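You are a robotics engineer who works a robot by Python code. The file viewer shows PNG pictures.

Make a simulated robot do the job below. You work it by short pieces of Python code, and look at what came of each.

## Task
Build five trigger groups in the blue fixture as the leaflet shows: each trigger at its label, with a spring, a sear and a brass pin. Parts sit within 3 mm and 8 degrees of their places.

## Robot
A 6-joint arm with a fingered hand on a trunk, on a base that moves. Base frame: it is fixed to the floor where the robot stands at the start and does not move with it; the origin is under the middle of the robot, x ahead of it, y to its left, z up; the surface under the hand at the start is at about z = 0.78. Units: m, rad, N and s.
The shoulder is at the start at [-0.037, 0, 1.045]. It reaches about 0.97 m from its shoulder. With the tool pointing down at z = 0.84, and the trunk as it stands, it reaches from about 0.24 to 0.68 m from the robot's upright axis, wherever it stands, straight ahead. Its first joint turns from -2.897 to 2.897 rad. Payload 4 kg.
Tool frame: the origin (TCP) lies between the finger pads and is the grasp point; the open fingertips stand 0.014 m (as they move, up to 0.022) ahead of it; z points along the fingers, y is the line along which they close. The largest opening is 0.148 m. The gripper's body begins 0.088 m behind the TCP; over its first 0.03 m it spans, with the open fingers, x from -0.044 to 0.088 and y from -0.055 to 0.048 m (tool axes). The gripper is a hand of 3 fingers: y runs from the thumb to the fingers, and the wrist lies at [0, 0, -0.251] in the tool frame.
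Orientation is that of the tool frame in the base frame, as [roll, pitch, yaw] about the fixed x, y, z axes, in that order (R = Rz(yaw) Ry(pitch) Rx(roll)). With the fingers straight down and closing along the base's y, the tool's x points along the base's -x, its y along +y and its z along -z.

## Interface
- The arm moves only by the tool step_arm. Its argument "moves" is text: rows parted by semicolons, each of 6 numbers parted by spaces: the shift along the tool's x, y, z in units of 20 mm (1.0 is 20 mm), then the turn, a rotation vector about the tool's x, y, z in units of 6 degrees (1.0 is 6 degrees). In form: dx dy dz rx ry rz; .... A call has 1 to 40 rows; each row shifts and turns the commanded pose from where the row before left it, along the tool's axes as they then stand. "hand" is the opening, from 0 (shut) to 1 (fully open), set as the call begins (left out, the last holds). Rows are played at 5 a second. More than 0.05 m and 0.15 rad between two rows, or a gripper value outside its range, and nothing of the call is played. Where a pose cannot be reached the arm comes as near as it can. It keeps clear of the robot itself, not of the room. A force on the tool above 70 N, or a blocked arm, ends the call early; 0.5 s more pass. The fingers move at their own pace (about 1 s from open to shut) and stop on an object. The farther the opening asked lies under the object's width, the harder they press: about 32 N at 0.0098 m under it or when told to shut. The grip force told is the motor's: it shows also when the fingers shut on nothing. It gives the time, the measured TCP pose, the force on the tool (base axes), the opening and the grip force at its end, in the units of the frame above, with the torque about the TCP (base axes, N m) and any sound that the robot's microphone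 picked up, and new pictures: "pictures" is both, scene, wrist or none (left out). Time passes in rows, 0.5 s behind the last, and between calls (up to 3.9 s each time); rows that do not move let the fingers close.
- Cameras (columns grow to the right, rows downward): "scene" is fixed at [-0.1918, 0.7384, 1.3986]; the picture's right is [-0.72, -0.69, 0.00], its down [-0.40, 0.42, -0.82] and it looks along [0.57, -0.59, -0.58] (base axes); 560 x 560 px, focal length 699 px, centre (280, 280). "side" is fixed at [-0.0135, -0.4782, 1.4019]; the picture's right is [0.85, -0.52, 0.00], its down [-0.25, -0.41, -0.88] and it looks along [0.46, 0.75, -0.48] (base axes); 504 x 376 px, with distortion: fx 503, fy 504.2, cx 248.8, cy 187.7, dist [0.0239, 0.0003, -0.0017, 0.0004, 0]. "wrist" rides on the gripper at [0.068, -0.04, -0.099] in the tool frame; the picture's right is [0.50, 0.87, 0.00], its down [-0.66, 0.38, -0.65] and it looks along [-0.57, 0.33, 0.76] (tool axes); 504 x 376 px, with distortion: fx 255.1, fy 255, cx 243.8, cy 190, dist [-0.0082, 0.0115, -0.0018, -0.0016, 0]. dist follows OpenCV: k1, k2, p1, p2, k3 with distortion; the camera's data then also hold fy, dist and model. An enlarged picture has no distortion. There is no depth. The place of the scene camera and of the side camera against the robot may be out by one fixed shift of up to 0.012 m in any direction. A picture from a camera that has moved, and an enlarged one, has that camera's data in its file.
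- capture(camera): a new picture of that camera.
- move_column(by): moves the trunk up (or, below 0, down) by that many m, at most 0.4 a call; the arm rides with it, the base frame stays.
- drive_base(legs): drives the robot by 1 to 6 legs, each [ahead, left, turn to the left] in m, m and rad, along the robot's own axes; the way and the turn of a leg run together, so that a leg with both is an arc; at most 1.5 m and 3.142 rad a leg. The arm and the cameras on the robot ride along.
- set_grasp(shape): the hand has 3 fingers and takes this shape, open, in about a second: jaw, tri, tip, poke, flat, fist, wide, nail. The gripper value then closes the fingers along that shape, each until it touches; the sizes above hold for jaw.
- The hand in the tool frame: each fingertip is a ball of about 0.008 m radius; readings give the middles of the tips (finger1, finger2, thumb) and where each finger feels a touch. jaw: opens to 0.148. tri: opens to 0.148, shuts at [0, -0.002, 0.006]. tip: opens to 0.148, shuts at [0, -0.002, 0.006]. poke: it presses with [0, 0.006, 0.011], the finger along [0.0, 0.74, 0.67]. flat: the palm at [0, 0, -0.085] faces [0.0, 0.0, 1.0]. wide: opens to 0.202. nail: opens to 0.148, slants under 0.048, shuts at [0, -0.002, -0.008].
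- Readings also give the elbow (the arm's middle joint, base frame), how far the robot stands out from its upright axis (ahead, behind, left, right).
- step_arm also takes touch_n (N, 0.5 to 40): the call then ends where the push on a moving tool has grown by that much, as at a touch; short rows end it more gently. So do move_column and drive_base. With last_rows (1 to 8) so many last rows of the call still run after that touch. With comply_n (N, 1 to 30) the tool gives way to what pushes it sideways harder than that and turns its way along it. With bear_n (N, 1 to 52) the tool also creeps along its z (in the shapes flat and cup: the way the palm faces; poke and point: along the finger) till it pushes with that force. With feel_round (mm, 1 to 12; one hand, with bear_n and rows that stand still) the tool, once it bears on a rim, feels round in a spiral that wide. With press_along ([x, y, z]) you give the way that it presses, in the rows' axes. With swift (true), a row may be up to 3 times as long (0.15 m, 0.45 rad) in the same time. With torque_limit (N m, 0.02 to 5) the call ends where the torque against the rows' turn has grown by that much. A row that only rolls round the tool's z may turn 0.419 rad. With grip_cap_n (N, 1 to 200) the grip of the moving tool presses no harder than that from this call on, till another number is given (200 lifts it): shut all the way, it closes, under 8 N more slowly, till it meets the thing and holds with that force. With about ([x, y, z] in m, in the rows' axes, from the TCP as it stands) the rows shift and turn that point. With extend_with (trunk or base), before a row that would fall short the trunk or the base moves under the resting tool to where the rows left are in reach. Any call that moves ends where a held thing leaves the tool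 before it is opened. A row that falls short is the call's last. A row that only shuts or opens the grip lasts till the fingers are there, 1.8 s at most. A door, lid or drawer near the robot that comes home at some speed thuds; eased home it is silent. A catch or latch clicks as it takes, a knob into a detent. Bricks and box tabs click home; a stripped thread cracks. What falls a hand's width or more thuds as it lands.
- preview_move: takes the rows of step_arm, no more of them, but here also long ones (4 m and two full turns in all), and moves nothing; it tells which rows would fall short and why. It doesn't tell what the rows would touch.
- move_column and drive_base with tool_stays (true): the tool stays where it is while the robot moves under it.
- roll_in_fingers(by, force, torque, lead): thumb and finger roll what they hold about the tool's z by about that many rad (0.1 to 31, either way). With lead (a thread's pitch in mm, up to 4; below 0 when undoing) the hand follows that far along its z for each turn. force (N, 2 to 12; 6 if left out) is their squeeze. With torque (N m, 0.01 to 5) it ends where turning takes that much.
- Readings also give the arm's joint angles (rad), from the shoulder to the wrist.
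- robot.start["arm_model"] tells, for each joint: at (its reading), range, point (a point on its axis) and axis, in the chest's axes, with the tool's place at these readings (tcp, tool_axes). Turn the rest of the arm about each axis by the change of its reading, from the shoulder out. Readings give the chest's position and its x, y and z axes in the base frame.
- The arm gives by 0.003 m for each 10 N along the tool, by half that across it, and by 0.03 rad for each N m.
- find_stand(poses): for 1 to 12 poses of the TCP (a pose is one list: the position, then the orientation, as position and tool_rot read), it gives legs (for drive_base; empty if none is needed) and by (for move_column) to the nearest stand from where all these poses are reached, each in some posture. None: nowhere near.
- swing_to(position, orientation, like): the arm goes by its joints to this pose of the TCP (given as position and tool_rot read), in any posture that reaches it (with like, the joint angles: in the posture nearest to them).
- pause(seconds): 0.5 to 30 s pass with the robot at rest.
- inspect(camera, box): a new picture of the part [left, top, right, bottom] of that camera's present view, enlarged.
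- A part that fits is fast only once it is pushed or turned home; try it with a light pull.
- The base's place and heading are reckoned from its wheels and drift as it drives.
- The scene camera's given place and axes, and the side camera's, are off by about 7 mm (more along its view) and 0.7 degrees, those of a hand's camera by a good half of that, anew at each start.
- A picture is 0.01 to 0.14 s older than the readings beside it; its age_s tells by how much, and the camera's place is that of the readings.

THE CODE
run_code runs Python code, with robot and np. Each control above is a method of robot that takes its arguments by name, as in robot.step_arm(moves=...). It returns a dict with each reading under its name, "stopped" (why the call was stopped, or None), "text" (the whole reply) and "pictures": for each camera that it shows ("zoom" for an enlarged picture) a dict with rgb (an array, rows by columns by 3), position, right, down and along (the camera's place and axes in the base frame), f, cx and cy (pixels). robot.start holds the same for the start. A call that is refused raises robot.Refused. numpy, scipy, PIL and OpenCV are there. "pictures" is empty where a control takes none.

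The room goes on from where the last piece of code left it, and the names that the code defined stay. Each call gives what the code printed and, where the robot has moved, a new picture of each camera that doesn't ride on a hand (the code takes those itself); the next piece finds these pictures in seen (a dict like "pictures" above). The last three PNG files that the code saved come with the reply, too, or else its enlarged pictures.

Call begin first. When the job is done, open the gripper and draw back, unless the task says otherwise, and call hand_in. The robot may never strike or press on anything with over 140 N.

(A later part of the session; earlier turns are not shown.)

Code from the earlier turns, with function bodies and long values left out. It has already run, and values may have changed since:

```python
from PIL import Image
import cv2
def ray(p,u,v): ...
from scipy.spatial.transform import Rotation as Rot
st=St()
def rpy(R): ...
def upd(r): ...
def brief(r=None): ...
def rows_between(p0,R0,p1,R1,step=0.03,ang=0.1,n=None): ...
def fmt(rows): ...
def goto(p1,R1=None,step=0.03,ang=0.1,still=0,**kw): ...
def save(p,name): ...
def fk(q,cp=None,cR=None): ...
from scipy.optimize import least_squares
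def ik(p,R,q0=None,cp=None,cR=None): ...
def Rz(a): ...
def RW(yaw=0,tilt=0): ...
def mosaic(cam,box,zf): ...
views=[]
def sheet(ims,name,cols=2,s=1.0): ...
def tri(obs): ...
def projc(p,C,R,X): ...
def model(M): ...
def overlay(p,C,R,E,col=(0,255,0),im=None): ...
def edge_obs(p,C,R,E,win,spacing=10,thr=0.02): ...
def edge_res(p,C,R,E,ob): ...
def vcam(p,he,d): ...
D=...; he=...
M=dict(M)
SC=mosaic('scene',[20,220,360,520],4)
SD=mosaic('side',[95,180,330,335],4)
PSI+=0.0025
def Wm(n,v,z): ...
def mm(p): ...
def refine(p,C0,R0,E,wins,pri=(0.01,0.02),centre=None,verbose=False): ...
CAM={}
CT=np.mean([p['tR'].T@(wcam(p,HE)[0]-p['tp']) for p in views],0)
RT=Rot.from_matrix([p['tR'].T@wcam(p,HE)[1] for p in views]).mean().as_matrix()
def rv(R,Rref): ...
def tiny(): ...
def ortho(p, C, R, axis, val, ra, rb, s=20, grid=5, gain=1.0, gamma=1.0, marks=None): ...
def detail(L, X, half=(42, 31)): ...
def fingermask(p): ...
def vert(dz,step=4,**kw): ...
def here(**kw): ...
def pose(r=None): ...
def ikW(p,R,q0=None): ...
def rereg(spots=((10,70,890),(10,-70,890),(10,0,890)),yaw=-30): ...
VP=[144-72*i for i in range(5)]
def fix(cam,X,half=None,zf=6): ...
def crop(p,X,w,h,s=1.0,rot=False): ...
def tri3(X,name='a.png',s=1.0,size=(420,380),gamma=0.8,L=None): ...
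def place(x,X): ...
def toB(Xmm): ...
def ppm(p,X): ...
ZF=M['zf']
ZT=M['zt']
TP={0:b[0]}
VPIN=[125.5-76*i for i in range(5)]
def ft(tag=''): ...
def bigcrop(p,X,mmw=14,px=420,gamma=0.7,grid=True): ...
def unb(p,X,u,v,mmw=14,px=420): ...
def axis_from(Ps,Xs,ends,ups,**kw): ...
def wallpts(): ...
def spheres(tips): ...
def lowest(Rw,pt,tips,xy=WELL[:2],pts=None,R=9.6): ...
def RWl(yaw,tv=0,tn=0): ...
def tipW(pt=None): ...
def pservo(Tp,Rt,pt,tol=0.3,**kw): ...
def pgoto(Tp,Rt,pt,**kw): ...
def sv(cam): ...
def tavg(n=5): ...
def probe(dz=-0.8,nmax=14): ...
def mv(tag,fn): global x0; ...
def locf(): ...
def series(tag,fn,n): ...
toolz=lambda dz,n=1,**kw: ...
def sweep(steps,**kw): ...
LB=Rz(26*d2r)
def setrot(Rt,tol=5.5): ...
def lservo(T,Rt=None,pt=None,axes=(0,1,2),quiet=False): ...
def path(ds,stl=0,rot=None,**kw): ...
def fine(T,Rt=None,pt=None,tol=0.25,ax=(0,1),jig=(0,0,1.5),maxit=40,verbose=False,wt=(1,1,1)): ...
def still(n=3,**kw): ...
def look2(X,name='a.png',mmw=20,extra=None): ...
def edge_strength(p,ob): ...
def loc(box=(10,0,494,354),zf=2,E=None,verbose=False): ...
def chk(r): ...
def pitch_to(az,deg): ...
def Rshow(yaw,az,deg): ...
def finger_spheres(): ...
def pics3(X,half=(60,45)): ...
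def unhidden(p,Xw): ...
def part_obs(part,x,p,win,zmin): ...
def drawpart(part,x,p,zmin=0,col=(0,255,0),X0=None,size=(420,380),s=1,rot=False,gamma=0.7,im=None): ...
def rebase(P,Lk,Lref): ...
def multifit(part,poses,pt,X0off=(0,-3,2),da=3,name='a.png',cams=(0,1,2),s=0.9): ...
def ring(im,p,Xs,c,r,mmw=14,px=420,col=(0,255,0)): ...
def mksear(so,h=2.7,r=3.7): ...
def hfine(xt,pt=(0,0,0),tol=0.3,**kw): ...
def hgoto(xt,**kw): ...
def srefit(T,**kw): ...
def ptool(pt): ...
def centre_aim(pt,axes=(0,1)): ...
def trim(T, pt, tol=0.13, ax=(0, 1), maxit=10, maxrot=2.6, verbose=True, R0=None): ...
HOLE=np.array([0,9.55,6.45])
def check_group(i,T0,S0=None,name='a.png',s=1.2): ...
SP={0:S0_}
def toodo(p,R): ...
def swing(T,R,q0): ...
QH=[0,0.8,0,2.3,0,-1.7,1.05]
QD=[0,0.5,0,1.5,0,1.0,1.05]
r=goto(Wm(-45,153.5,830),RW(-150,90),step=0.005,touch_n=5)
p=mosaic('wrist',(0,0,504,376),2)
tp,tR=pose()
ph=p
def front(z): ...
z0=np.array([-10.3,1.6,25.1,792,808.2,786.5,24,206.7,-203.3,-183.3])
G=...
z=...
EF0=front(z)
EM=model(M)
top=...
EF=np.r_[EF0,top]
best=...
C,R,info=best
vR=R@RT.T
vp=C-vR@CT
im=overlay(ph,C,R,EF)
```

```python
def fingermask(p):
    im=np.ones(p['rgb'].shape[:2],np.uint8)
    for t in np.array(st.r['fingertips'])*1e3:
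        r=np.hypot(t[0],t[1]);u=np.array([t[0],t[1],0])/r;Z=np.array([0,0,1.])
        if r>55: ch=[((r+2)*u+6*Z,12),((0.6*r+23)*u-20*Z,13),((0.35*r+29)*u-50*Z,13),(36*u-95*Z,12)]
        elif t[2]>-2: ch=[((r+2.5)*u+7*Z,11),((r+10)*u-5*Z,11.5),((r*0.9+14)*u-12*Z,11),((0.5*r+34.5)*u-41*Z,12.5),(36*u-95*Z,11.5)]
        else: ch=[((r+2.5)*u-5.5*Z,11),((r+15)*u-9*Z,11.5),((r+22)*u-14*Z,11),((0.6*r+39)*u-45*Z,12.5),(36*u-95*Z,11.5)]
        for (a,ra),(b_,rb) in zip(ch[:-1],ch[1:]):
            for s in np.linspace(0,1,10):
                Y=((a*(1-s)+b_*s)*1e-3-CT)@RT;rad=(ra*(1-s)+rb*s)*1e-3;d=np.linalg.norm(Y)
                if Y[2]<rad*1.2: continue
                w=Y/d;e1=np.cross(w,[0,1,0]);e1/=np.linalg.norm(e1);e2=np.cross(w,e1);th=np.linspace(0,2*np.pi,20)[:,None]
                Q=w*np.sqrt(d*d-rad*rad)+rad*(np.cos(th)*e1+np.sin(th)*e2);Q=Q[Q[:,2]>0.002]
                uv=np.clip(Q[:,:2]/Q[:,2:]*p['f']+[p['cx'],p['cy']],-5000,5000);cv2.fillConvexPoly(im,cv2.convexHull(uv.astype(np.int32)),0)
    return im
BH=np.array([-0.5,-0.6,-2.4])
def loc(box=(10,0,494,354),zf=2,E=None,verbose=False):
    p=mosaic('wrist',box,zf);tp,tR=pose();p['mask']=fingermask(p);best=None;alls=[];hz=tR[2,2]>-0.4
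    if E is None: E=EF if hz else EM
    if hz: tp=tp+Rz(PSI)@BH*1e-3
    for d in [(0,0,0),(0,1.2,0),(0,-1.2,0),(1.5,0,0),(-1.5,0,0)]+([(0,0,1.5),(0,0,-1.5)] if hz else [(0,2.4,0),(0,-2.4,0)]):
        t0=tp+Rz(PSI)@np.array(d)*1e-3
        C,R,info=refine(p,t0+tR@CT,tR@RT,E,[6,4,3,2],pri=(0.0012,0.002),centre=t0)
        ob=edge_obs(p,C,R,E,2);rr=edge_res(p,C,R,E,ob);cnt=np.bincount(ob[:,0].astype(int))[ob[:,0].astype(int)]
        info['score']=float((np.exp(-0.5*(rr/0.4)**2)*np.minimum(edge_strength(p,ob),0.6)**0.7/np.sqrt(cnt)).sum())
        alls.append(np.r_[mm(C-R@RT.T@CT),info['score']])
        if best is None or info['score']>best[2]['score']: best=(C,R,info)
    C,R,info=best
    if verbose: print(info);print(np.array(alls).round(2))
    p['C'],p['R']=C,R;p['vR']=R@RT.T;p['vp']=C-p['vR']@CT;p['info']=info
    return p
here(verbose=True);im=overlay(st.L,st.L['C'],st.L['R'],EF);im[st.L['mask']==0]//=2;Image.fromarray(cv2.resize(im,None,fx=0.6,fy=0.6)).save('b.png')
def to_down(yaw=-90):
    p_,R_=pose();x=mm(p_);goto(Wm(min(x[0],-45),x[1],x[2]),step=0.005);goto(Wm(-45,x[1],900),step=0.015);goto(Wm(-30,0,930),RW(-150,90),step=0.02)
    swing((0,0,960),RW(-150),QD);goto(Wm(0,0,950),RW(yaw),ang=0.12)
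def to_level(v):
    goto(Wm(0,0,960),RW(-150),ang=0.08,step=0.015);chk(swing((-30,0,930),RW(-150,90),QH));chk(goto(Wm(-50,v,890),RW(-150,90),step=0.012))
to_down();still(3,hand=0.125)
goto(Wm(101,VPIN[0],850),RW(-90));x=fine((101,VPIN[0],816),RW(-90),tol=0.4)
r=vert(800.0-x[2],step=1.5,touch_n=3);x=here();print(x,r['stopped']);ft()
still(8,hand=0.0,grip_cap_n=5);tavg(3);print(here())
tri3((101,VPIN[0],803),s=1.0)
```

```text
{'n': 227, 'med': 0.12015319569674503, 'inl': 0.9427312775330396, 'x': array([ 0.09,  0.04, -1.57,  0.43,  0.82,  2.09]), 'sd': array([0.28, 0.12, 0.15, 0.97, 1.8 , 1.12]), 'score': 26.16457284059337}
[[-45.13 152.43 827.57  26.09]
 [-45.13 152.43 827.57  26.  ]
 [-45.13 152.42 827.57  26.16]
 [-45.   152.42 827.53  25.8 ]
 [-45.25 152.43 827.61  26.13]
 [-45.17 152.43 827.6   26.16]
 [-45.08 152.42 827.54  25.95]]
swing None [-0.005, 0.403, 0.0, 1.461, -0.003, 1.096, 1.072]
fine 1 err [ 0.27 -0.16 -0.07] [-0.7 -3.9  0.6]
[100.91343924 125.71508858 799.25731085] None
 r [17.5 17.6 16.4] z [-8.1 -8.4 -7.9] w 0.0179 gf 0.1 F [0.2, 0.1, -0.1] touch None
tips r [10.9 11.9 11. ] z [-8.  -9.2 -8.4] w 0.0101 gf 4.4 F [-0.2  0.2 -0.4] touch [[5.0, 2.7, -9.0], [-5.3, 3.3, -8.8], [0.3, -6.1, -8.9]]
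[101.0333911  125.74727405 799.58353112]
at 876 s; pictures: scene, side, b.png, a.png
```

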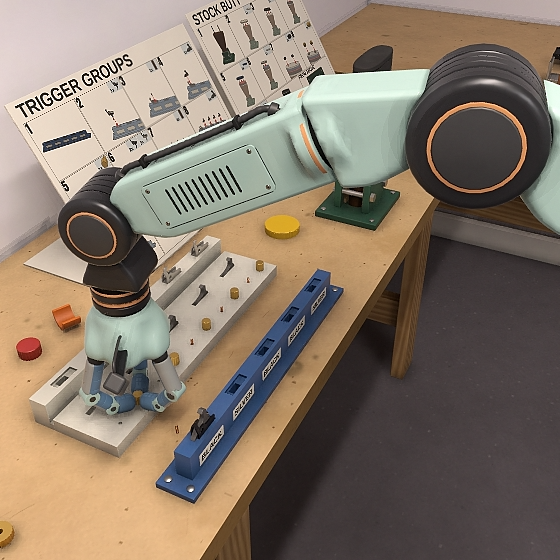

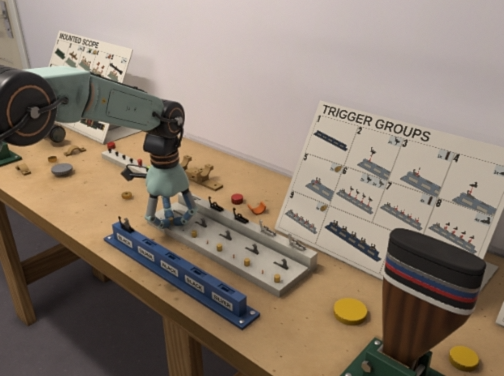

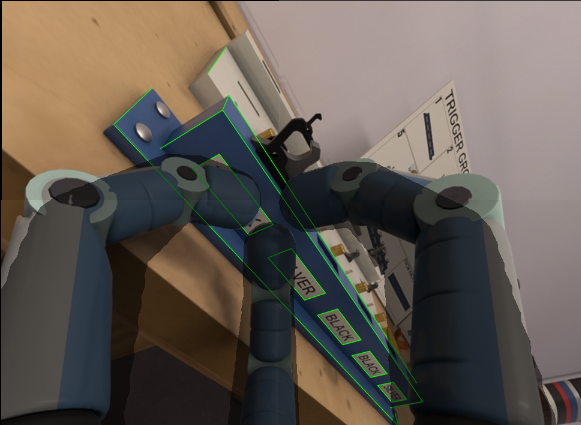

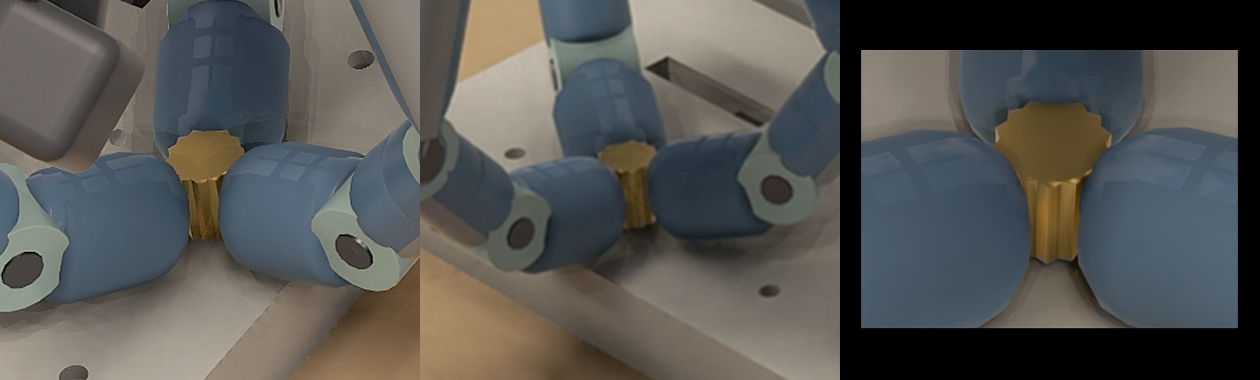

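```python
xg=here()
r=chk(vert(18,step=1,touch_n=6));print(r['stopped']);tavg(2);chk(vert(35,step=4))
chk(goto(Wm(60,125,860),RW(-90,-25),ang=0.05,step=0.008));ft();x=here();print(x,st.L['info']['n'])
Xs=mm(st.L['vp']+st.L['vR']@np.array([0,0,0.007]));Ps=[fix('scene',Xs),fix('side',Xs)]
sheet([bigcrop(p,Xs,28) for p in Ps],'a.png',2)
```

```text
None
tips r [10.9 11.9 11. ] z [-8.  -9.2 -8.4] w 0.0101 gf 5.3 F [ 0.6 -0.4  0.3] touch [[5.2, 2.5, -8.5], [-5.7, 3.0, -8.8], [0.3, -5.7, -9.3]]
 r [10.9 11.9 11. ] z [-8.  -9.2 -8.4] w 0.0101 gf 4.7 F [0.0, 0.1, 0.1] touch [[5.1, 3.4, -8.9], [-5.2, 2.7, -9.0], [0.6, -6.7, -9.5]]
[ 74.51442053 125.82413619 857.00813168] 212
at 885 s; pictures: scene, side, a.png
```

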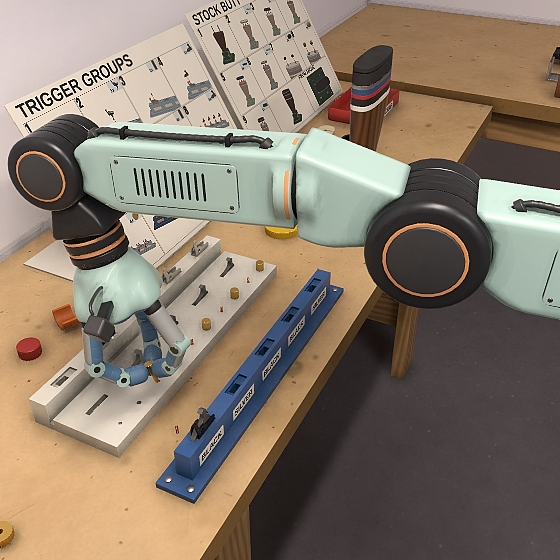

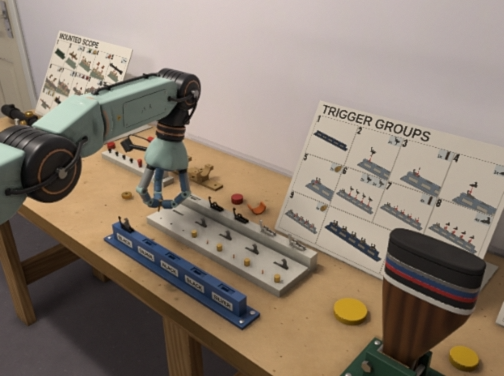

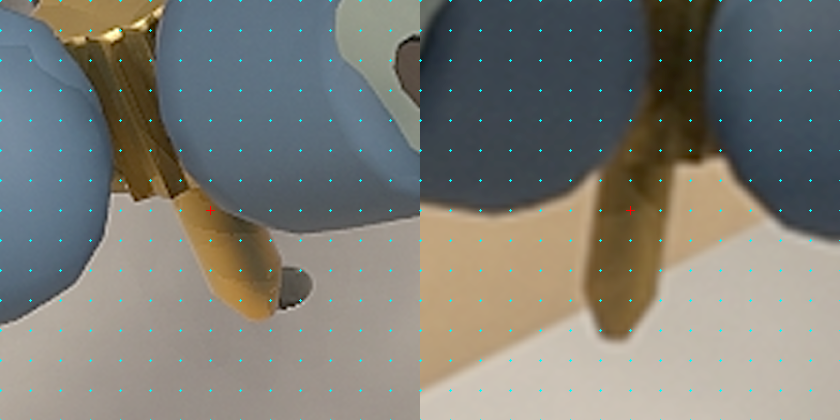

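```python
pb,pd=axis_from(Ps,Xs,[(262,308),(194,335)],[(213,225),(215,170)],mmw=28)
chk(goto(Wm(30,100,900),RW(-90),ang=0.06,step=0.012));to_level(153.6);ft()
chk(goto(Wm(-40,153.6,832),RW(-150,90),step=0.006));x=here();print(x,tipW(pb),st.r['joint angles'])
Xs=tipW(pb)-[5,0,0];Ps=pics3(Xs);sheet([bigcrop(p,Xs,28) for p in Ps],'a.png',3)
```

```text
end [-0.56 -0.23 15.54] dir [-0.092 -0.052  0.994] deg [-5.3 -3. ] gap 0.03 at z=8.5 [0.09 0.14 8.5 ]
Traceback (most recent call last):
  File "code104", line 3, in <module>
    chk(goto(Wm(30,100,900),RW(-90),ang=0.06,step=0.012));to_level(153.6);ft()
                                                          ~~~~~~~~^^^^^^^
  File "code102", line 38, in to_level
    goto(Wm(0,0,960),RW(-150),ang=0.08,step=0.015);chk(swing((-30,0,930),RW(-150,90),QH));chk(goto(Wm(-50,v,890),RW(-150,90),step=0.012))
                                                       ~~~~~^^^^^^^^^^^^^^^^^^^^^^^^^^^^
  File "code99", line 8, in swing
    r=upd(robot.swing_to(position=p_,orientation=o_,like=q.tolist()));st.vR=None;print('swing',r['stopped'],r['joint angles']);return r
          ~~~~~~~~~~~~~~^^^^^^^^^^^^^^^^^^^^^^^^^^^^^^^^^^^^^^^^^^^^
Refused: it found no way there; nothing moved
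at 890 s; pictures: scene, side
```

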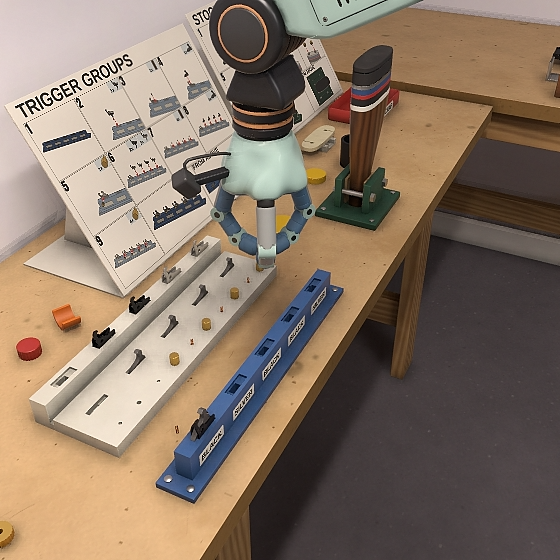

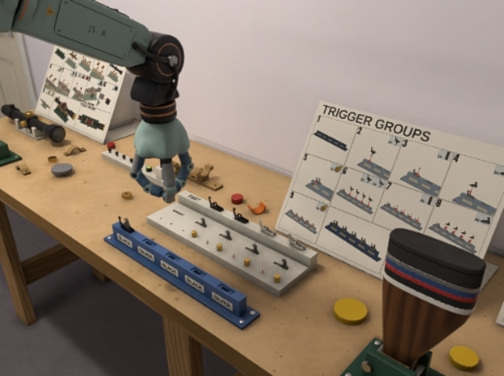

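```python
print(st.r['text'])
rb=mm(st.Rc@np.r_[st.r['robot x, y, heading'][:2],0]+st.tc);print(rb)
p0,R0=pose();vpl=rb[1]+8
rows=rows_between(p0,R0,Wm(0,vpl,950),RW(-150),0.02,0.1)+rows_between(Wm(0,vpl,950),RW(-150),Wm(-20,vpl,930),RW(-150,90),0.02,0.06)
r=robot.preview_move(moves=fmt(rows));print(r['text'])
```

```text
clock: 889.6
position: [0.2756, 0.2804, 0.961]
tool_rot: [3.138, -0.002, 0.82]
force: [0.1, -0.1, 0.2]
torque: [-0.02, 0.02, 0.01]
width: 0.0101
gripper_force: 4.7
shape: nail
fingertips: [[0.0091, 0.006, -0.008], [-0.0098, 0.0043, -0.0084], [0.0003, -0.011, -0.0084]]
touch: [[0.0051, 0.0035, -0.0087], [-0.0048, 0.0031, -0.009], [0.0, -0.0065, -0.0088]]
joint angles: [0.0, 0.4, 0.0, 1.471, 0.0, 1.087, 1.059]
elbow: [-0.0308, 0.1811, 1.3358]
joints allow a turn about the tool's z of: [1.92, -4.014]
trunk travel left (down, up): [-0.195, 0.122]
robot x, y, heading: [-0.2224, 0.1202, 0.31]
stands out: [0.59, 0.309, 0.335, 0.26]
chest position: [-0.2893, 0.1015, 1.0505]
chest axes: [[0.9372, 0.2988, -0.1802], [-0.3037, 0.9528, 0.0], [0.1717, 0.0547, 0.9836]]
[-522.94119341  -11.88483144    0.1748564 ]
would fall short: row 14, 15, 16, 17, 18, 19, 20, 21, 22, 23, 24, 25, 26, 27, 28 (row 14: the arm can't take that pose from this posture; short by 0.001 m and 0.052 rad; another posture of the arm reaches the last pose; with extend_with the robot looks for a place from which the rows are in reach)
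fingertips at the last pose, as now bent (base frame): [[0.248, 0.271, 0.941], [0.25, 0.262, 0.923], [0.245, 0.281, 0.923]]
at 890 s; pictures: scene, side
```

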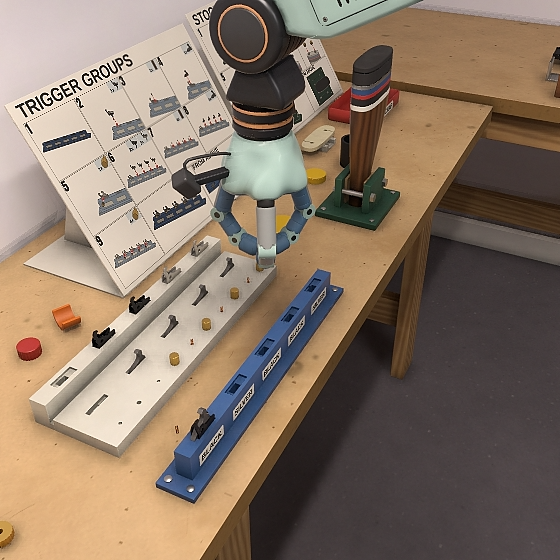

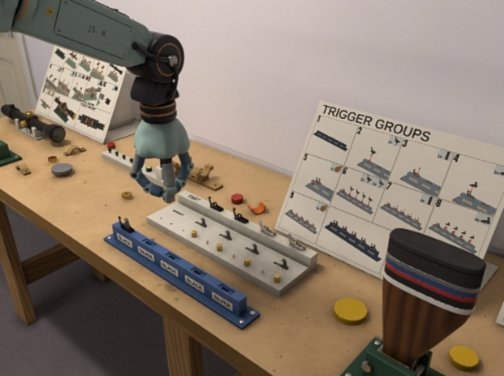

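```python
import inspect as _insp
q0=np.array(st.r['joint angles'])
p0,R0=pose()
pf,Rf,_=fk(q0);print((pf-p0)*1e3, Rot.from_matrix(Rf.T@R0).as_rotvec())
qh,e=ikW(Wm(-30,0,930),RW(-150,90),QH);print(qh,e)
qh2=qh.copy();qh2[0]=0;qh2[4]=0;qh2[6]=q0[6]
print(mm(fk(qh2)[0]))
def jrows(qa,qb,n):
    rows=[];pa,Ra,_=fk(qa)
    for s in np.linspace(0,1,n+1)[1:]:
        pb_,Rb,_=fk(qa+(qb-qa)*s)
        rows+= rows_between(pa,Ra,pb_,Rb,n=1);pa,Ra=pb_,Rb
    return rows
for s in np.linspace(0,1,9): print(s,mm(fk(q0+(qh2-q0)*s)[0]).round(0))
for n in (14,20,30):
    rows=jrows(q0,qh2,n)
    print(n,np.abs(np.array(rows)).max(0).round(2))
    print(robot.preview_move(moves=fmt(rows))['text'][:600])
print(robot.start['arm_model'])
```

```text
[-0.73807128  0.46354153 -1.06259707] [-0.00248122 -0.00009853 -0.00105134]
[-0.01834051  0.62354005  0.          2.48625847  0.03440453 -1.72021499  1.0489949 ] 1.3333903613407763e-12
[-29.280004    -1.91094374 929.81493582]
0.0 [ -0.  -1. 960.]
0.125 [ 33.  -1. 910.]
0.25 [ 57.  -1. 873.]
0.375 [ 71.  -0. 850.]
0.5 [ 74.  -0. 841.]
0.625 [ 65.  -1. 845.]
0.75 [ 45.  -1. 862.]
0.875 [ 13.  -1. 891.]
1.0 [-29.  -2. 930.]
14 [0.88 0.49 1.52 0.52 0.93 0.  ]
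every row is in reach
fingertips at the last pose, as now bent (base frame): [[0.239, 0.269, 0.942], [0.242, 0.261, 0.924], [0.236, 0.28, 0.924]]
20 [0.66 0.37 1.09 0.37 0.65 0.  ]
every row is in reach
fingertips at the last pose, as now bent (base frame): [[0.239, 0.27, 0.942], [0.242, 0.261, 0.924], [0.236, 0.28, 0.924]]
30 [0.46 0.26 0.73 0.24 0.44 0.  ]
every row is in reach
fingertips at the last pose, as now bent (base frame): [[0.239, 0.27, 0.942], [0.242, 0.261, 0.924], [0.236, 0.28, 0.924]]
{'at': [0.11641, -0.01309, 0.0, 1.81968, 0.02286, 1.15488, -1.69454], 'range': [[-2.86234, 2.86234], [-1.46608, 2.05949], [0.0, 0.0], [0.03491, 2.56563], [-2.86234, 2.86234], [-2.00713, 2.00713], [-3.00197, 3.00197]], 'point': [[0.03, 0.0, -0.1675], [0.03, 0.0, 0.0], [0.0285, 0.0002, 0.1123], [0.0629, -0.0038, 0.3749], [0.1785, -0.0174, 0.386], [0.4055, -0.0439, 0.3311], [0.4181, -0.0439, 0.2622]], 'axis': [[0.0, 0.0, -1.0], [0.1161, 0.9932, 0.0], [0.0, 0.0, 0.0], [0.1161, 0.9932, 0.0], [0.9657, -0.1129, -0.2337], [0.1214, 0.9924, 0.0223], [0.1804, 0.0, -0.9836]], 'slides': [False, False, False, False, False, False, False], 'tcp': [0.4507, -0.0439, 0.0845], 'tool_axes': [[-0.9836, 0.0, -0.1804], [0.0, 1.0, 0.0], [0.1804, 0.0, -0.9836]]}
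at 890 s; pictures: scene, side
```

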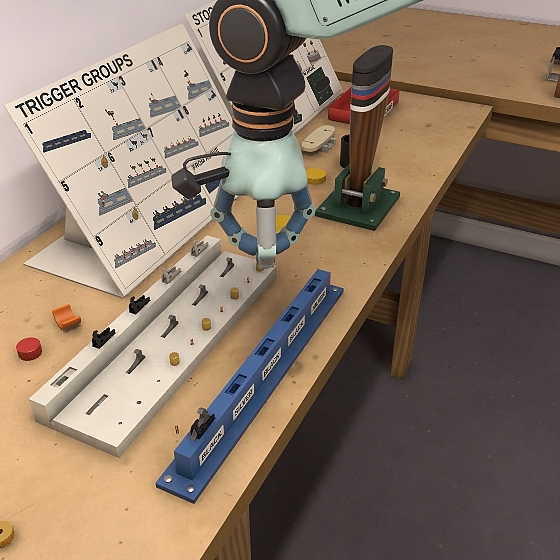

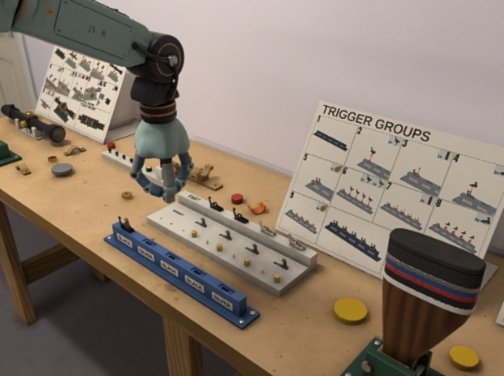

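```python
pa,Ra,_=fk(q0);pb2,Rb2,_=fk(qh2)
for n in (14,18,24):
    rows=rows_between(pa,Ra,pb2,Rb2,n=n)
    print(n,np.array(rows)[0].round(3))
    print(robot.preview_move(moves=fmt(rows))['text'][:400])
# joint trace
q=q0.copy()
for s in np.linspace(0,1,13):
    R=Ra@Rot.from_rotvec(Rot.from_matrix(Ra.T@Rb2).as_rotvec()*s).as_matrix()
    q,e=ik_=ik(pa+(pb2-pa)*s,R,q);print(round(s,2),q.round(3),e)
```

```text
14 [-0.09  -0.05   0.108 -0.524  0.933  0.   ]
every row is in reach
fingertips at the last pose, as now bent (base frame): [[0.239, 0.27, 0.941], [0.242, 0.261, 0.924], [0.236, 0.28, 0.924]]
18 [-0.07  -0.039  0.084 -0.408  0.725  0.   ]
every row is in reach
fingertips at the last pose, as now bent (base frame): [[0.239, 0.27, 0.941], [0.242, 0.261, 0.924], [0.236, 0.28, 0.924]]
24 [-0.053 -0.029  0.063 -0.306  0.544  0.   ]
every row is in reach
fingertips at the last pose, as now bent (base frame): [[0.239, 0.27, 0.942], [0.242, 0.261, 0.924], [0.236, 0.28, 0.924]]
0.0 [0.    0.4   0.    1.471 0.    1.087 1.059] 6.322430866324329e-17
0.08 [-0.     0.317  0.     1.627 -0.     0.883  1.059] 1.9486072085647403e-14
0.17 [-0.     0.247  0.     1.773 -0.     0.677  1.059] 2.2531847006722163e-14
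0.25 [-0.     0.19   0.     1.909 -0.     0.467  1.059] 2.4697533502935172e-14
0.33 [-0.     0.149  0.     2.035 -0.     0.251  1.059] 2.909990100798705e-14
0.42 [-0.     0.126  0.     2.152 -0.     0.026  1.059] 4.2389256345500676e-13
0.5 [-0.     0.125  0.     2.257  0.    -0.208  1.059] 5.464504810400001e-13
0.58 [-0.     0.149  0.     2.347  0.    -0.453  1.059] 2.3113557574042044e-13
0.67 [-0.     0.2    0.     2.421 -0.    -0.709  1.059] 1.6607630483844858e-12
0.75 [-0.     0.279  0.     2.474 -0.    -0.972  1.059] 2.077888504278921e-11
0.83 [-0.     0.382  0.     2.504 -0.    -1.235  1.059] 3.955422151290057e-10
0.92 [-0.     0.5    0.     2.508 -0.    -1.487  1.059] 1.1092619945627463e-08
1.0 [ 0.     0.624  0.     2.486 -0.    -1.72   1.059] 8.947313365548734e-12
at 890 s; pictures: scene, side
```

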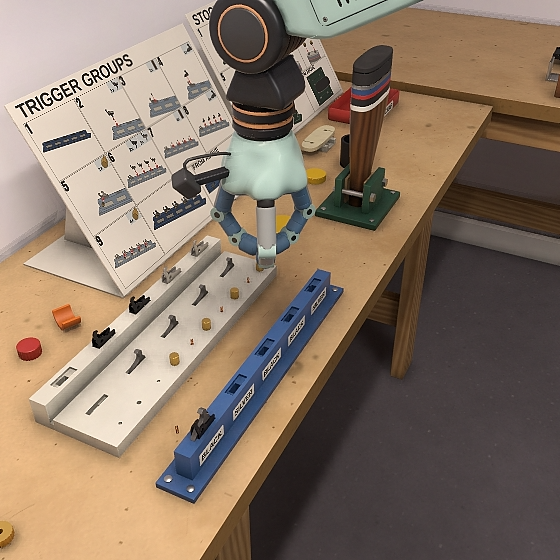

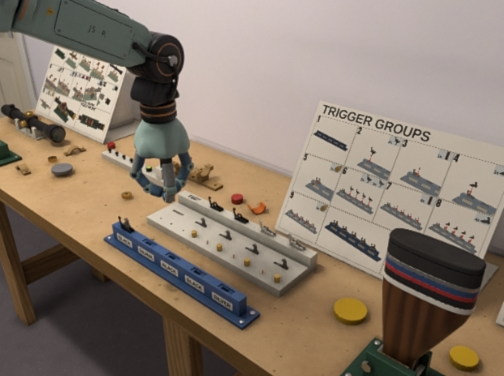

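```python
rows=rows_between(pa,Ra,pb2,Rb2,n=20)
pv=robot.preview_move(moves=fmt(rows))['text'];print(pv[:100])
assert 'every row' in pv
r=upd(robot.step_arm(moves=fmt(rows)));st.vR=None
print(r['stopped'],r['joint angles'],mm(pose()[0]).round(1),r['touch'],r['width'])
tiny()
```

```text
every row is in reach
fingertips at the last pose, as now bent (base frame): [[0.239, 0.27, 0.942], 
None [-0.002, 0.576, 0.0, 2.501, 0.007, -1.641, 1.058] [-30.4  -3.7 931.8] [[0.005, 0.0031, -0.009], [-0.0045, 0.0029, -0.0088], [-0.0001, -0.0061, -0.0092]] 0.0097
at 894 s; pictures: scene, side, t.png
```

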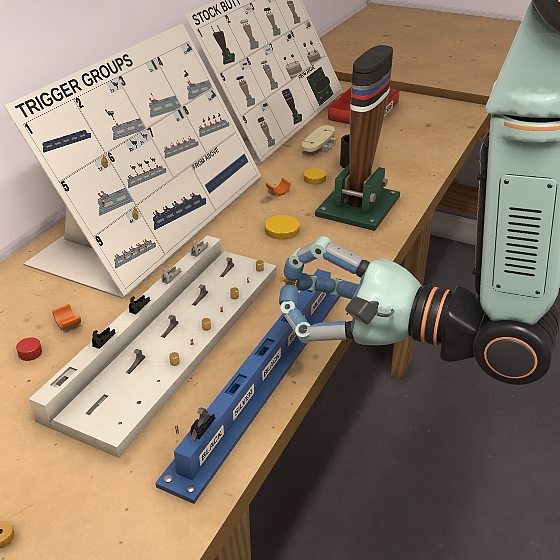

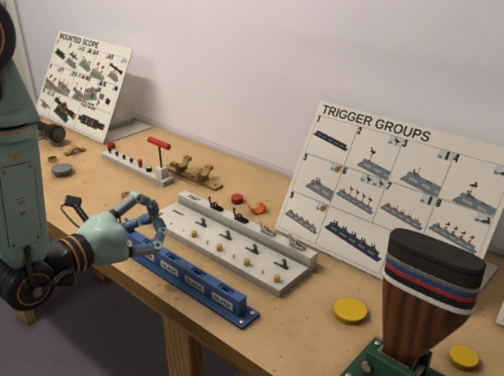

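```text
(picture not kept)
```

```python
chk(goto(Wm(-50,153.6,890),RW(-150,90),step=0.012))
chk(goto(Wm(-40,153.6,832),RW(-150,90),step=0.008,touch_n=4))
print(here(),st.r['joint angles'],st.r['touch'])
tiny()
```

```text
[-41.63070798 155.41418144 830.39658825] [-0.483, 0.951, 0.0, 2.239, 0.508, -1.794, 1.075] [[0.0051, 0.0035, -0.0101], [-0.0054, 0.0028, -0.0098], [0.0, -0.0065, -0.0089]]
at 900 s; pictures: scene, side, t.png
```

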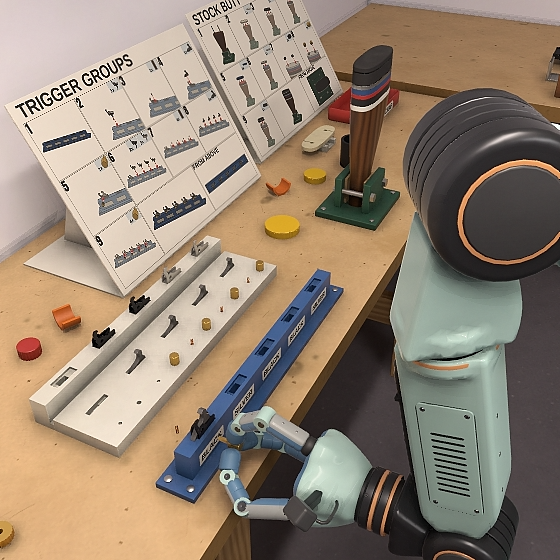

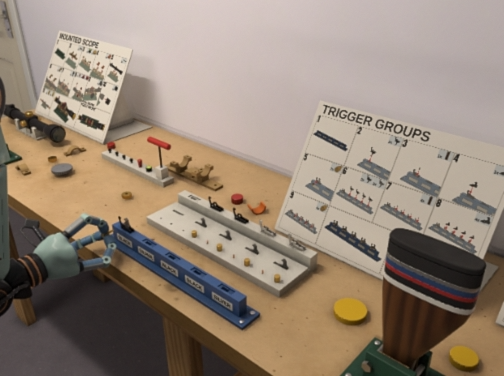

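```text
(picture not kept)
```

```python
X=tipW(pb);print(X,rv(st.vR,RW(-150,90)))
Xc=np.array([X[0]+6,X[1],X[2]])
tri3(Xc,'a.png',s=1.2)
Image.fromarray(st.L['rgb']).save('b.png')
print(place(TP[0],HOLE),SP[0])
```

```text
[-26.09575627 155.32684904 829.77723723] [ 3.14131936  1.41681338 -0.48920234]
[  0.14461715 153.65782884 829.00824646] [ -0.24094794 152.99195592 828.45035485  -2.75987872  -0.31535921   0.94351569]
at 900 s; pictures: a.png, b.png
```

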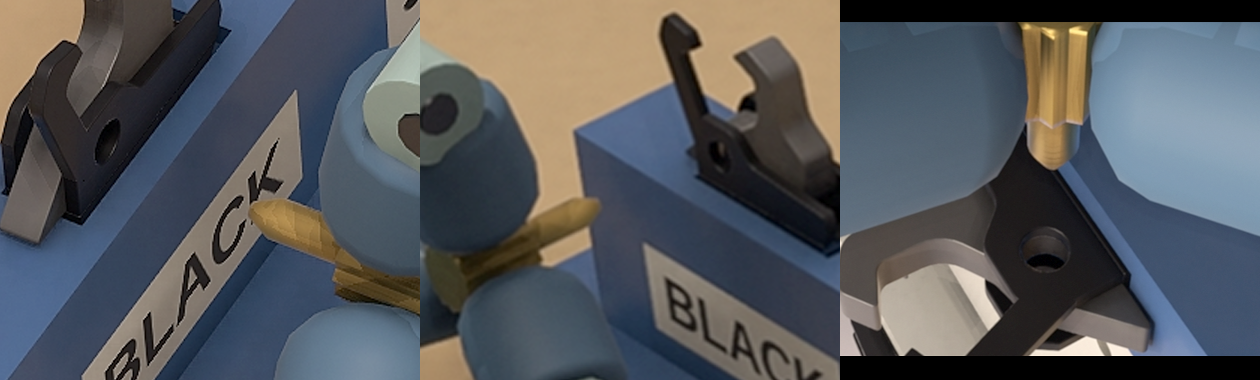

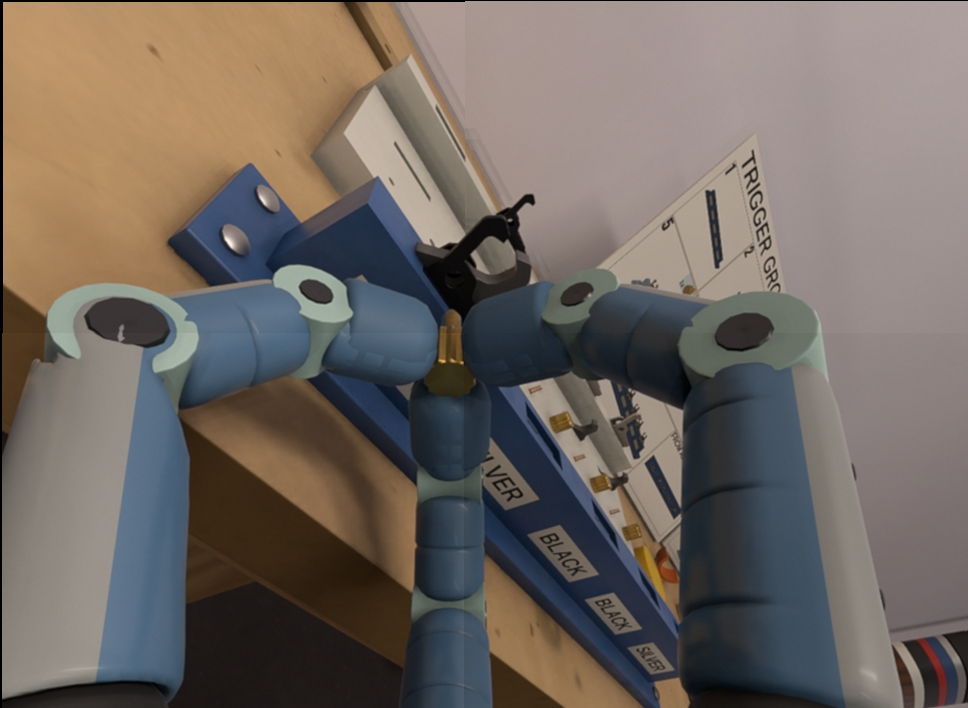

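```python
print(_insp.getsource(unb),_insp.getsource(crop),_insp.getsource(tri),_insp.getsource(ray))
Xs=X-np.array([5,0,0]);Ps=list(st.pics)
ims=[bigcrop(p,Xs,28,420,grid=True) for p in Ps]
sheet(ims,'a.png',3)
```

```text
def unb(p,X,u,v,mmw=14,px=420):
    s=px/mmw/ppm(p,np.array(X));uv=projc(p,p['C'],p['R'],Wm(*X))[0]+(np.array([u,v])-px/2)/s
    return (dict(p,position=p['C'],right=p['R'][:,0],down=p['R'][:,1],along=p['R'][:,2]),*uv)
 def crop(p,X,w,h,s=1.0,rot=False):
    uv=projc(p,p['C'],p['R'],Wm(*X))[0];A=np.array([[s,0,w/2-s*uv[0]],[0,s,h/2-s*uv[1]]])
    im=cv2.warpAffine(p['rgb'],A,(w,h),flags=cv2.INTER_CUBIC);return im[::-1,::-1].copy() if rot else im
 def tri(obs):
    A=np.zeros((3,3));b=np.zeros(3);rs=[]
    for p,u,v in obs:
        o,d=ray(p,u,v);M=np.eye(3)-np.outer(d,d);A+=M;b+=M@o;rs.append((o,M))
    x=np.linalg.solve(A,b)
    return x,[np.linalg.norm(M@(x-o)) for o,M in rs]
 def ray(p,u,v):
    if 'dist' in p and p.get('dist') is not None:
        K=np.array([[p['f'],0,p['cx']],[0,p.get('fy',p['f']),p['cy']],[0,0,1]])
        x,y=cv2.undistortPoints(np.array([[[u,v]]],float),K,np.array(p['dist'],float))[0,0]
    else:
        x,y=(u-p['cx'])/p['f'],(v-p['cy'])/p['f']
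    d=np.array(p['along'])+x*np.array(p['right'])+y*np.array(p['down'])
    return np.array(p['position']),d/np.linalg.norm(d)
at 900 s; pictures: a.png
```

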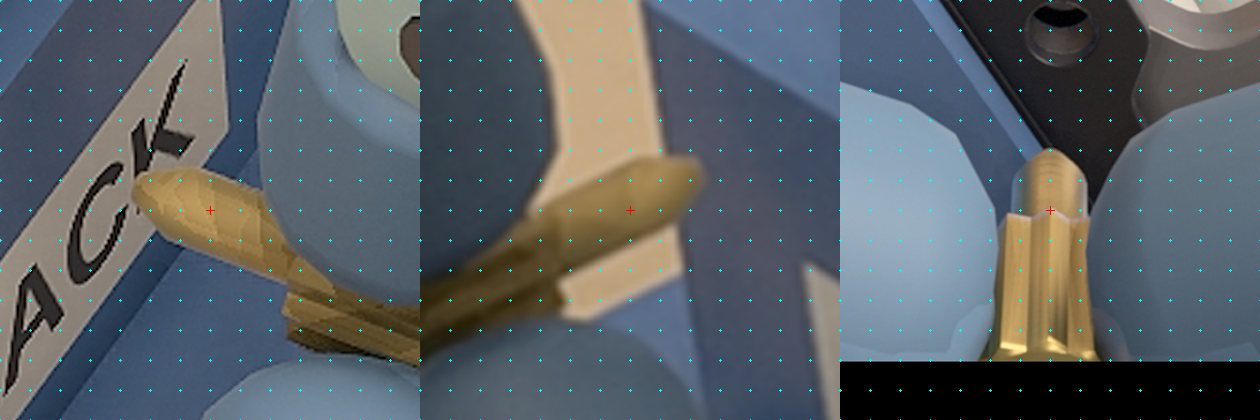

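```python
def pinpts(tipW_,dW):
    d=dW/np.linalg.norm(dW);a=np.cross(d,[0.1,0.2,1]);a/=np.linalg.norm(a);b_=np.cross(d,a);t=np.linspace(0,2*np.pi,28,endpoint=False)
    out=[]
    for s_,r_ in [(0,0.01),(-0.7,1.25),(-4,2.5),(-9,2.5),(-14.5,2.5),(-14.5,6)]:
        out.append(tipW_+d*s_+r_*(np.outer(np.cos(t),a)+np.outer(np.sin(t),b_)))
    return np.vstack(out)
def drawpts(im,p,Xs,X,mmw=28,px=420,col=(0,255,0)):
    s=px/mmw/ppm(p,np.array(Xs));uv=(projc(p,p['C'],p['R'],toB(X))-projc(p,p['C'],p['R'],Wm(*Xs))[0])*s+px/2
    for u,v in uv: cv2.circle(im,(int(round(u)),int(round(v))),1,col,-1)
    return im
def dirW(d): return Rz(PSI).T@st.L['vR']@d
pb,pd=axis_from(Ps[:2],Xs,[(135,187),(705-420,172)],[(228,219),(570-420,234)],mmw=28)
ims=[drawpts(bigcrop(p,Xs,28,420,grid=False),p,Xs,pinpts(tipW(pb),dirW(pd))) for p in Ps]
sheet(ims,'a.png',3);print(tipW(pb),dirW(pd))
```

```text
end [-0.61 -0.52 16.21] dir [-0.028 -0.035  0.999] deg [-1.6 -2. ] gap 0.21 at z=8.5 [-0.39 -0.25  8.5 ]
[-25.42428803 155.55411561 829.59021103] [ 0.99893155  0.01564682 -0.04348497]
at 900 s; pictures: a.png
```

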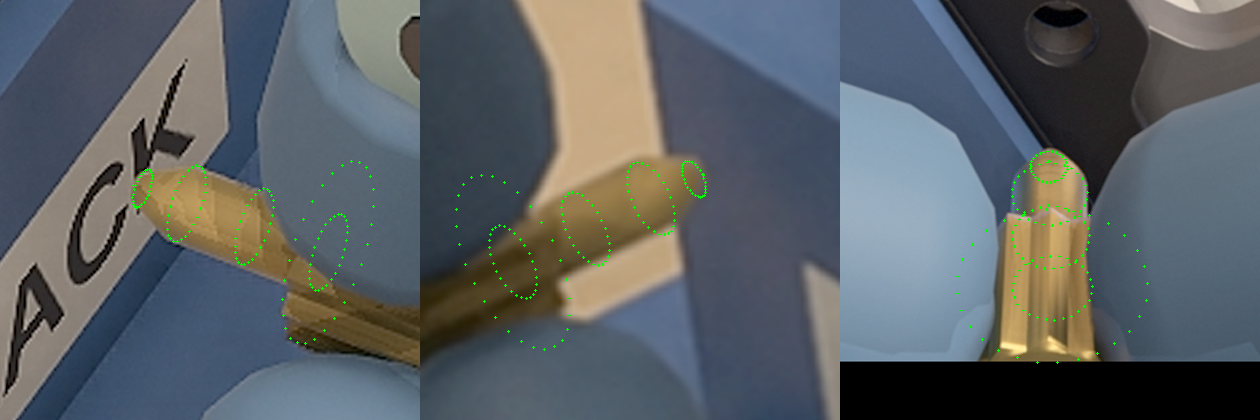

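```python
def alignR(d,R,target=np.array([1.,0,0])):
    dw=Rz(PSI).T@R@d;w=np.cross(dw,target);return Rz(PSI)@Rot.from_rotvec(w).as_matrix()@Rz(PSI).T@R
pb=pb+st.L['vR'].T@Rz(PSI)@np.array([0,0,0.1])
Rp=alignR(pd,st.vR)
H0=place(TP[0],HOLE)
x=lservo((-12,H0[1]-0.1,H0[2]-0.1),Rp,pb)
print(x,dirW(pd),st.r['touch'])
Xs=np.array([-8,H0[1],H0[2]])
def pinlook(Xs,T=None,mmw=28,name='a.png'):
    Ps=[fix('scene',Xs),fix('side',Xs),detail(st.L,Xs)];st.Ps=Ps;st.Xs=Xs
    ims=[bigcrop(p,Xs,mmw,420,grid=False) for p in Ps]
    t=np.linspace(0,2*np.pi,24,endpoint=False)
    for im,p in zip(ims,Ps):
        drawpts(im,p,Xs,pinpts(tipW(pb),dirW(pd))[:28*4],mmw)
        if T is not None: drawpts(im,p,Xs,np.array([place(T,np.array(HOLE)+[-5.2,2.7*np.cos(a),2.7*np.sin(a)]) for a in t]),mmw,col=(255,0,0))
    sheet(ims,name,3)
pinlook(Xs,TP[0])
```

```text
lservo err [ 0.32 -0.39 -0.24] [ 3.  -1.6 -2.6]
[-12.32259429 153.9494747  829.1520219 ] [ 0.9999955  -0.00257946  0.00153204] [[0.0057, 0.0018, -0.0095], [-0.0052, 0.0029, -0.0089], [0.0001, -0.0063, -0.0088]]
at 904 s; pictures: scene, side, a.png
```

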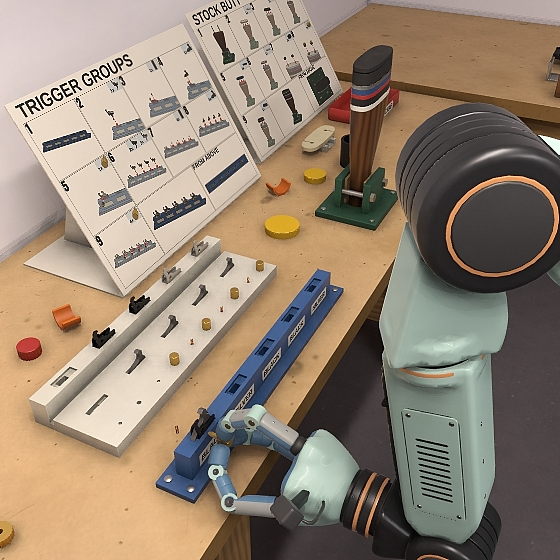

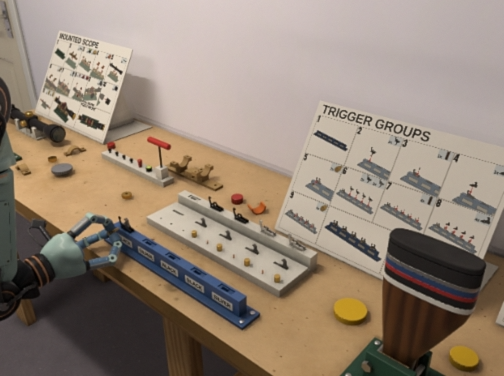

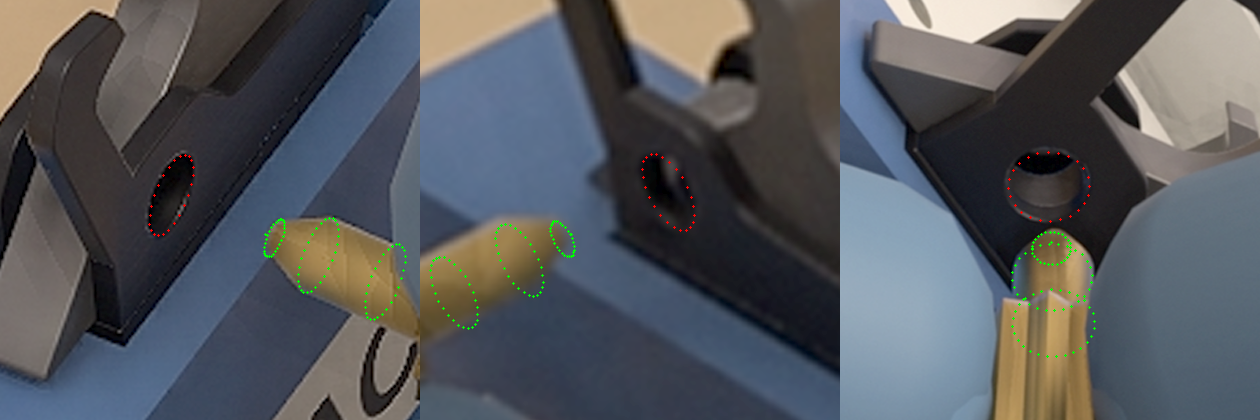

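```python
print(LB.round(3))
kN=np.round(LB.T@np.array([2.236,0,0]));SN=LB@kN;print(kN,SN)
def fwd(n=1,**kw):
    for i in range(n):
        r=path([SN/2,SN/2],stl=2,**kw);here()
        print(r['stopped'],'tip',tipW(pb).round(2),'F',(Rz(PSI).T@np.array(r['force'])).round(1),'T',r['torque'],r.get('sound'))
        if r['stopped']: break
fwd(4,touch_n=3)
pinlook(Xs,TP[0])
```

```text
[[ 0.899 -0.438  0.   ]
 [ 0.438  0.899  0.   ]
 [ 0.     0.     1.   ]]
[ 2. -1.  0.] [ 2.23595924 -0.02205175  0.        ]
None tip [-10.32 153.78 829.07] F [ 0.5  0.2 -0.2] T [-0.02, 0.0, 0.01] None
None tip [ -8.38 153.61 829.05] F [ 0.1 -0.9 -0.9] T [-0.03, 0.01, 0.0] None
None tip [ -6.07 153.63 829.04] F [ 0.7  0.7 -0.1] T [-0.04, 0.02, 0.01] None
None tip [ -3.98 153.65 830.03] F [-0.5 -0.4  0.5] T [0.04, 0.0, -0.01] None
at 908 s; pictures: scene, side, a.png
```

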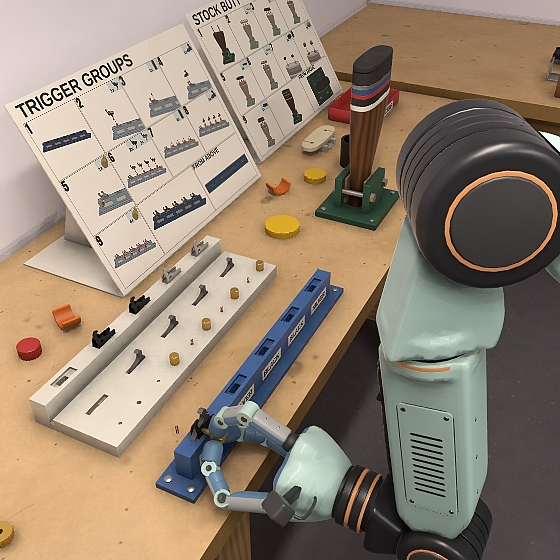

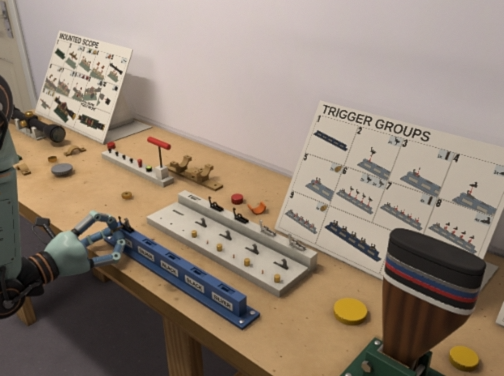

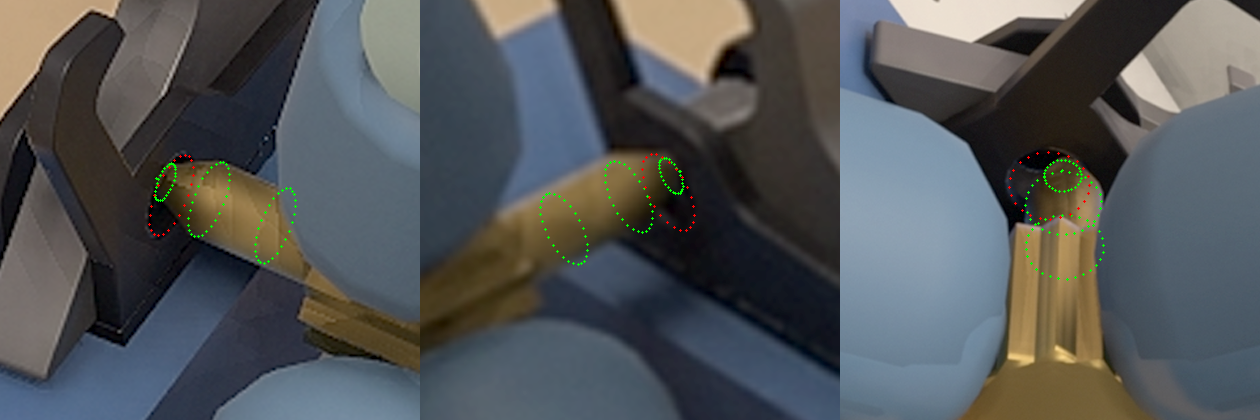

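```python
path([(0,0,-0.6)],stl=2);here();print(tipW(pb).round(2))
if abs(tipW(pb)[2]-829.05)<0.3: fwd(1,touch_n=3)
pinlook(Xs,TP[0])
```

```text
[ -3.87 153.63 829.01]
None tip [ -1.65 153.63 828.86] F [-0.7 -0.3 -0.1] T [0.03, -0.02, 0.0] None
at 909 s; pictures: scene, side, a.png
```

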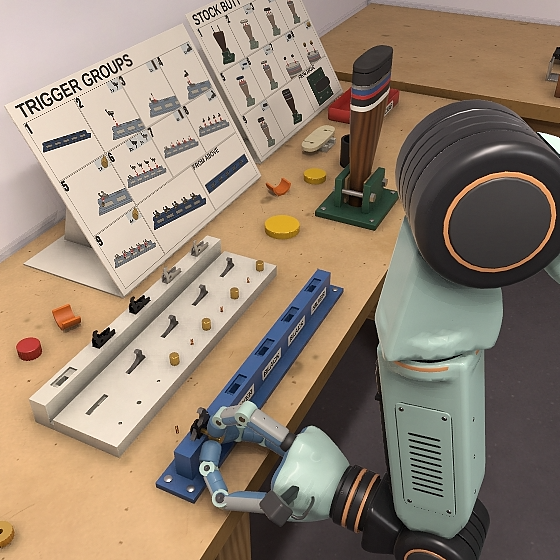

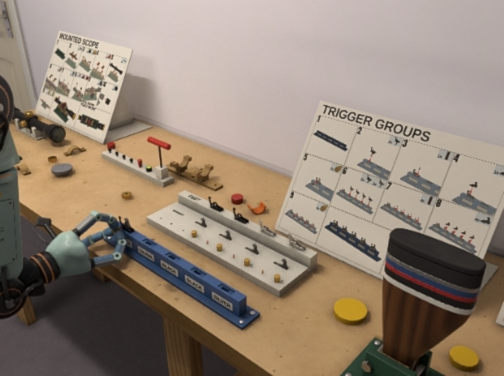

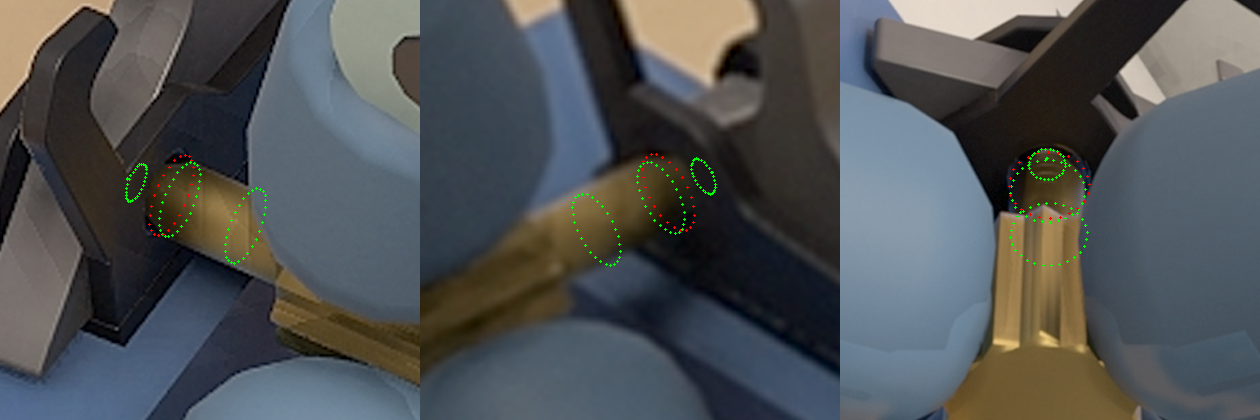

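```python
fwd(1,touch_n=3)
pinlook(Xs,TP[0],mmw=40)
```

```text
None tip [ -0.02 153.64 828.85] F [-1.4  0.8  0. ] T [-0.01, 0.01, -0.02] None
at 910 s; pictures: scene, side, a.png
```

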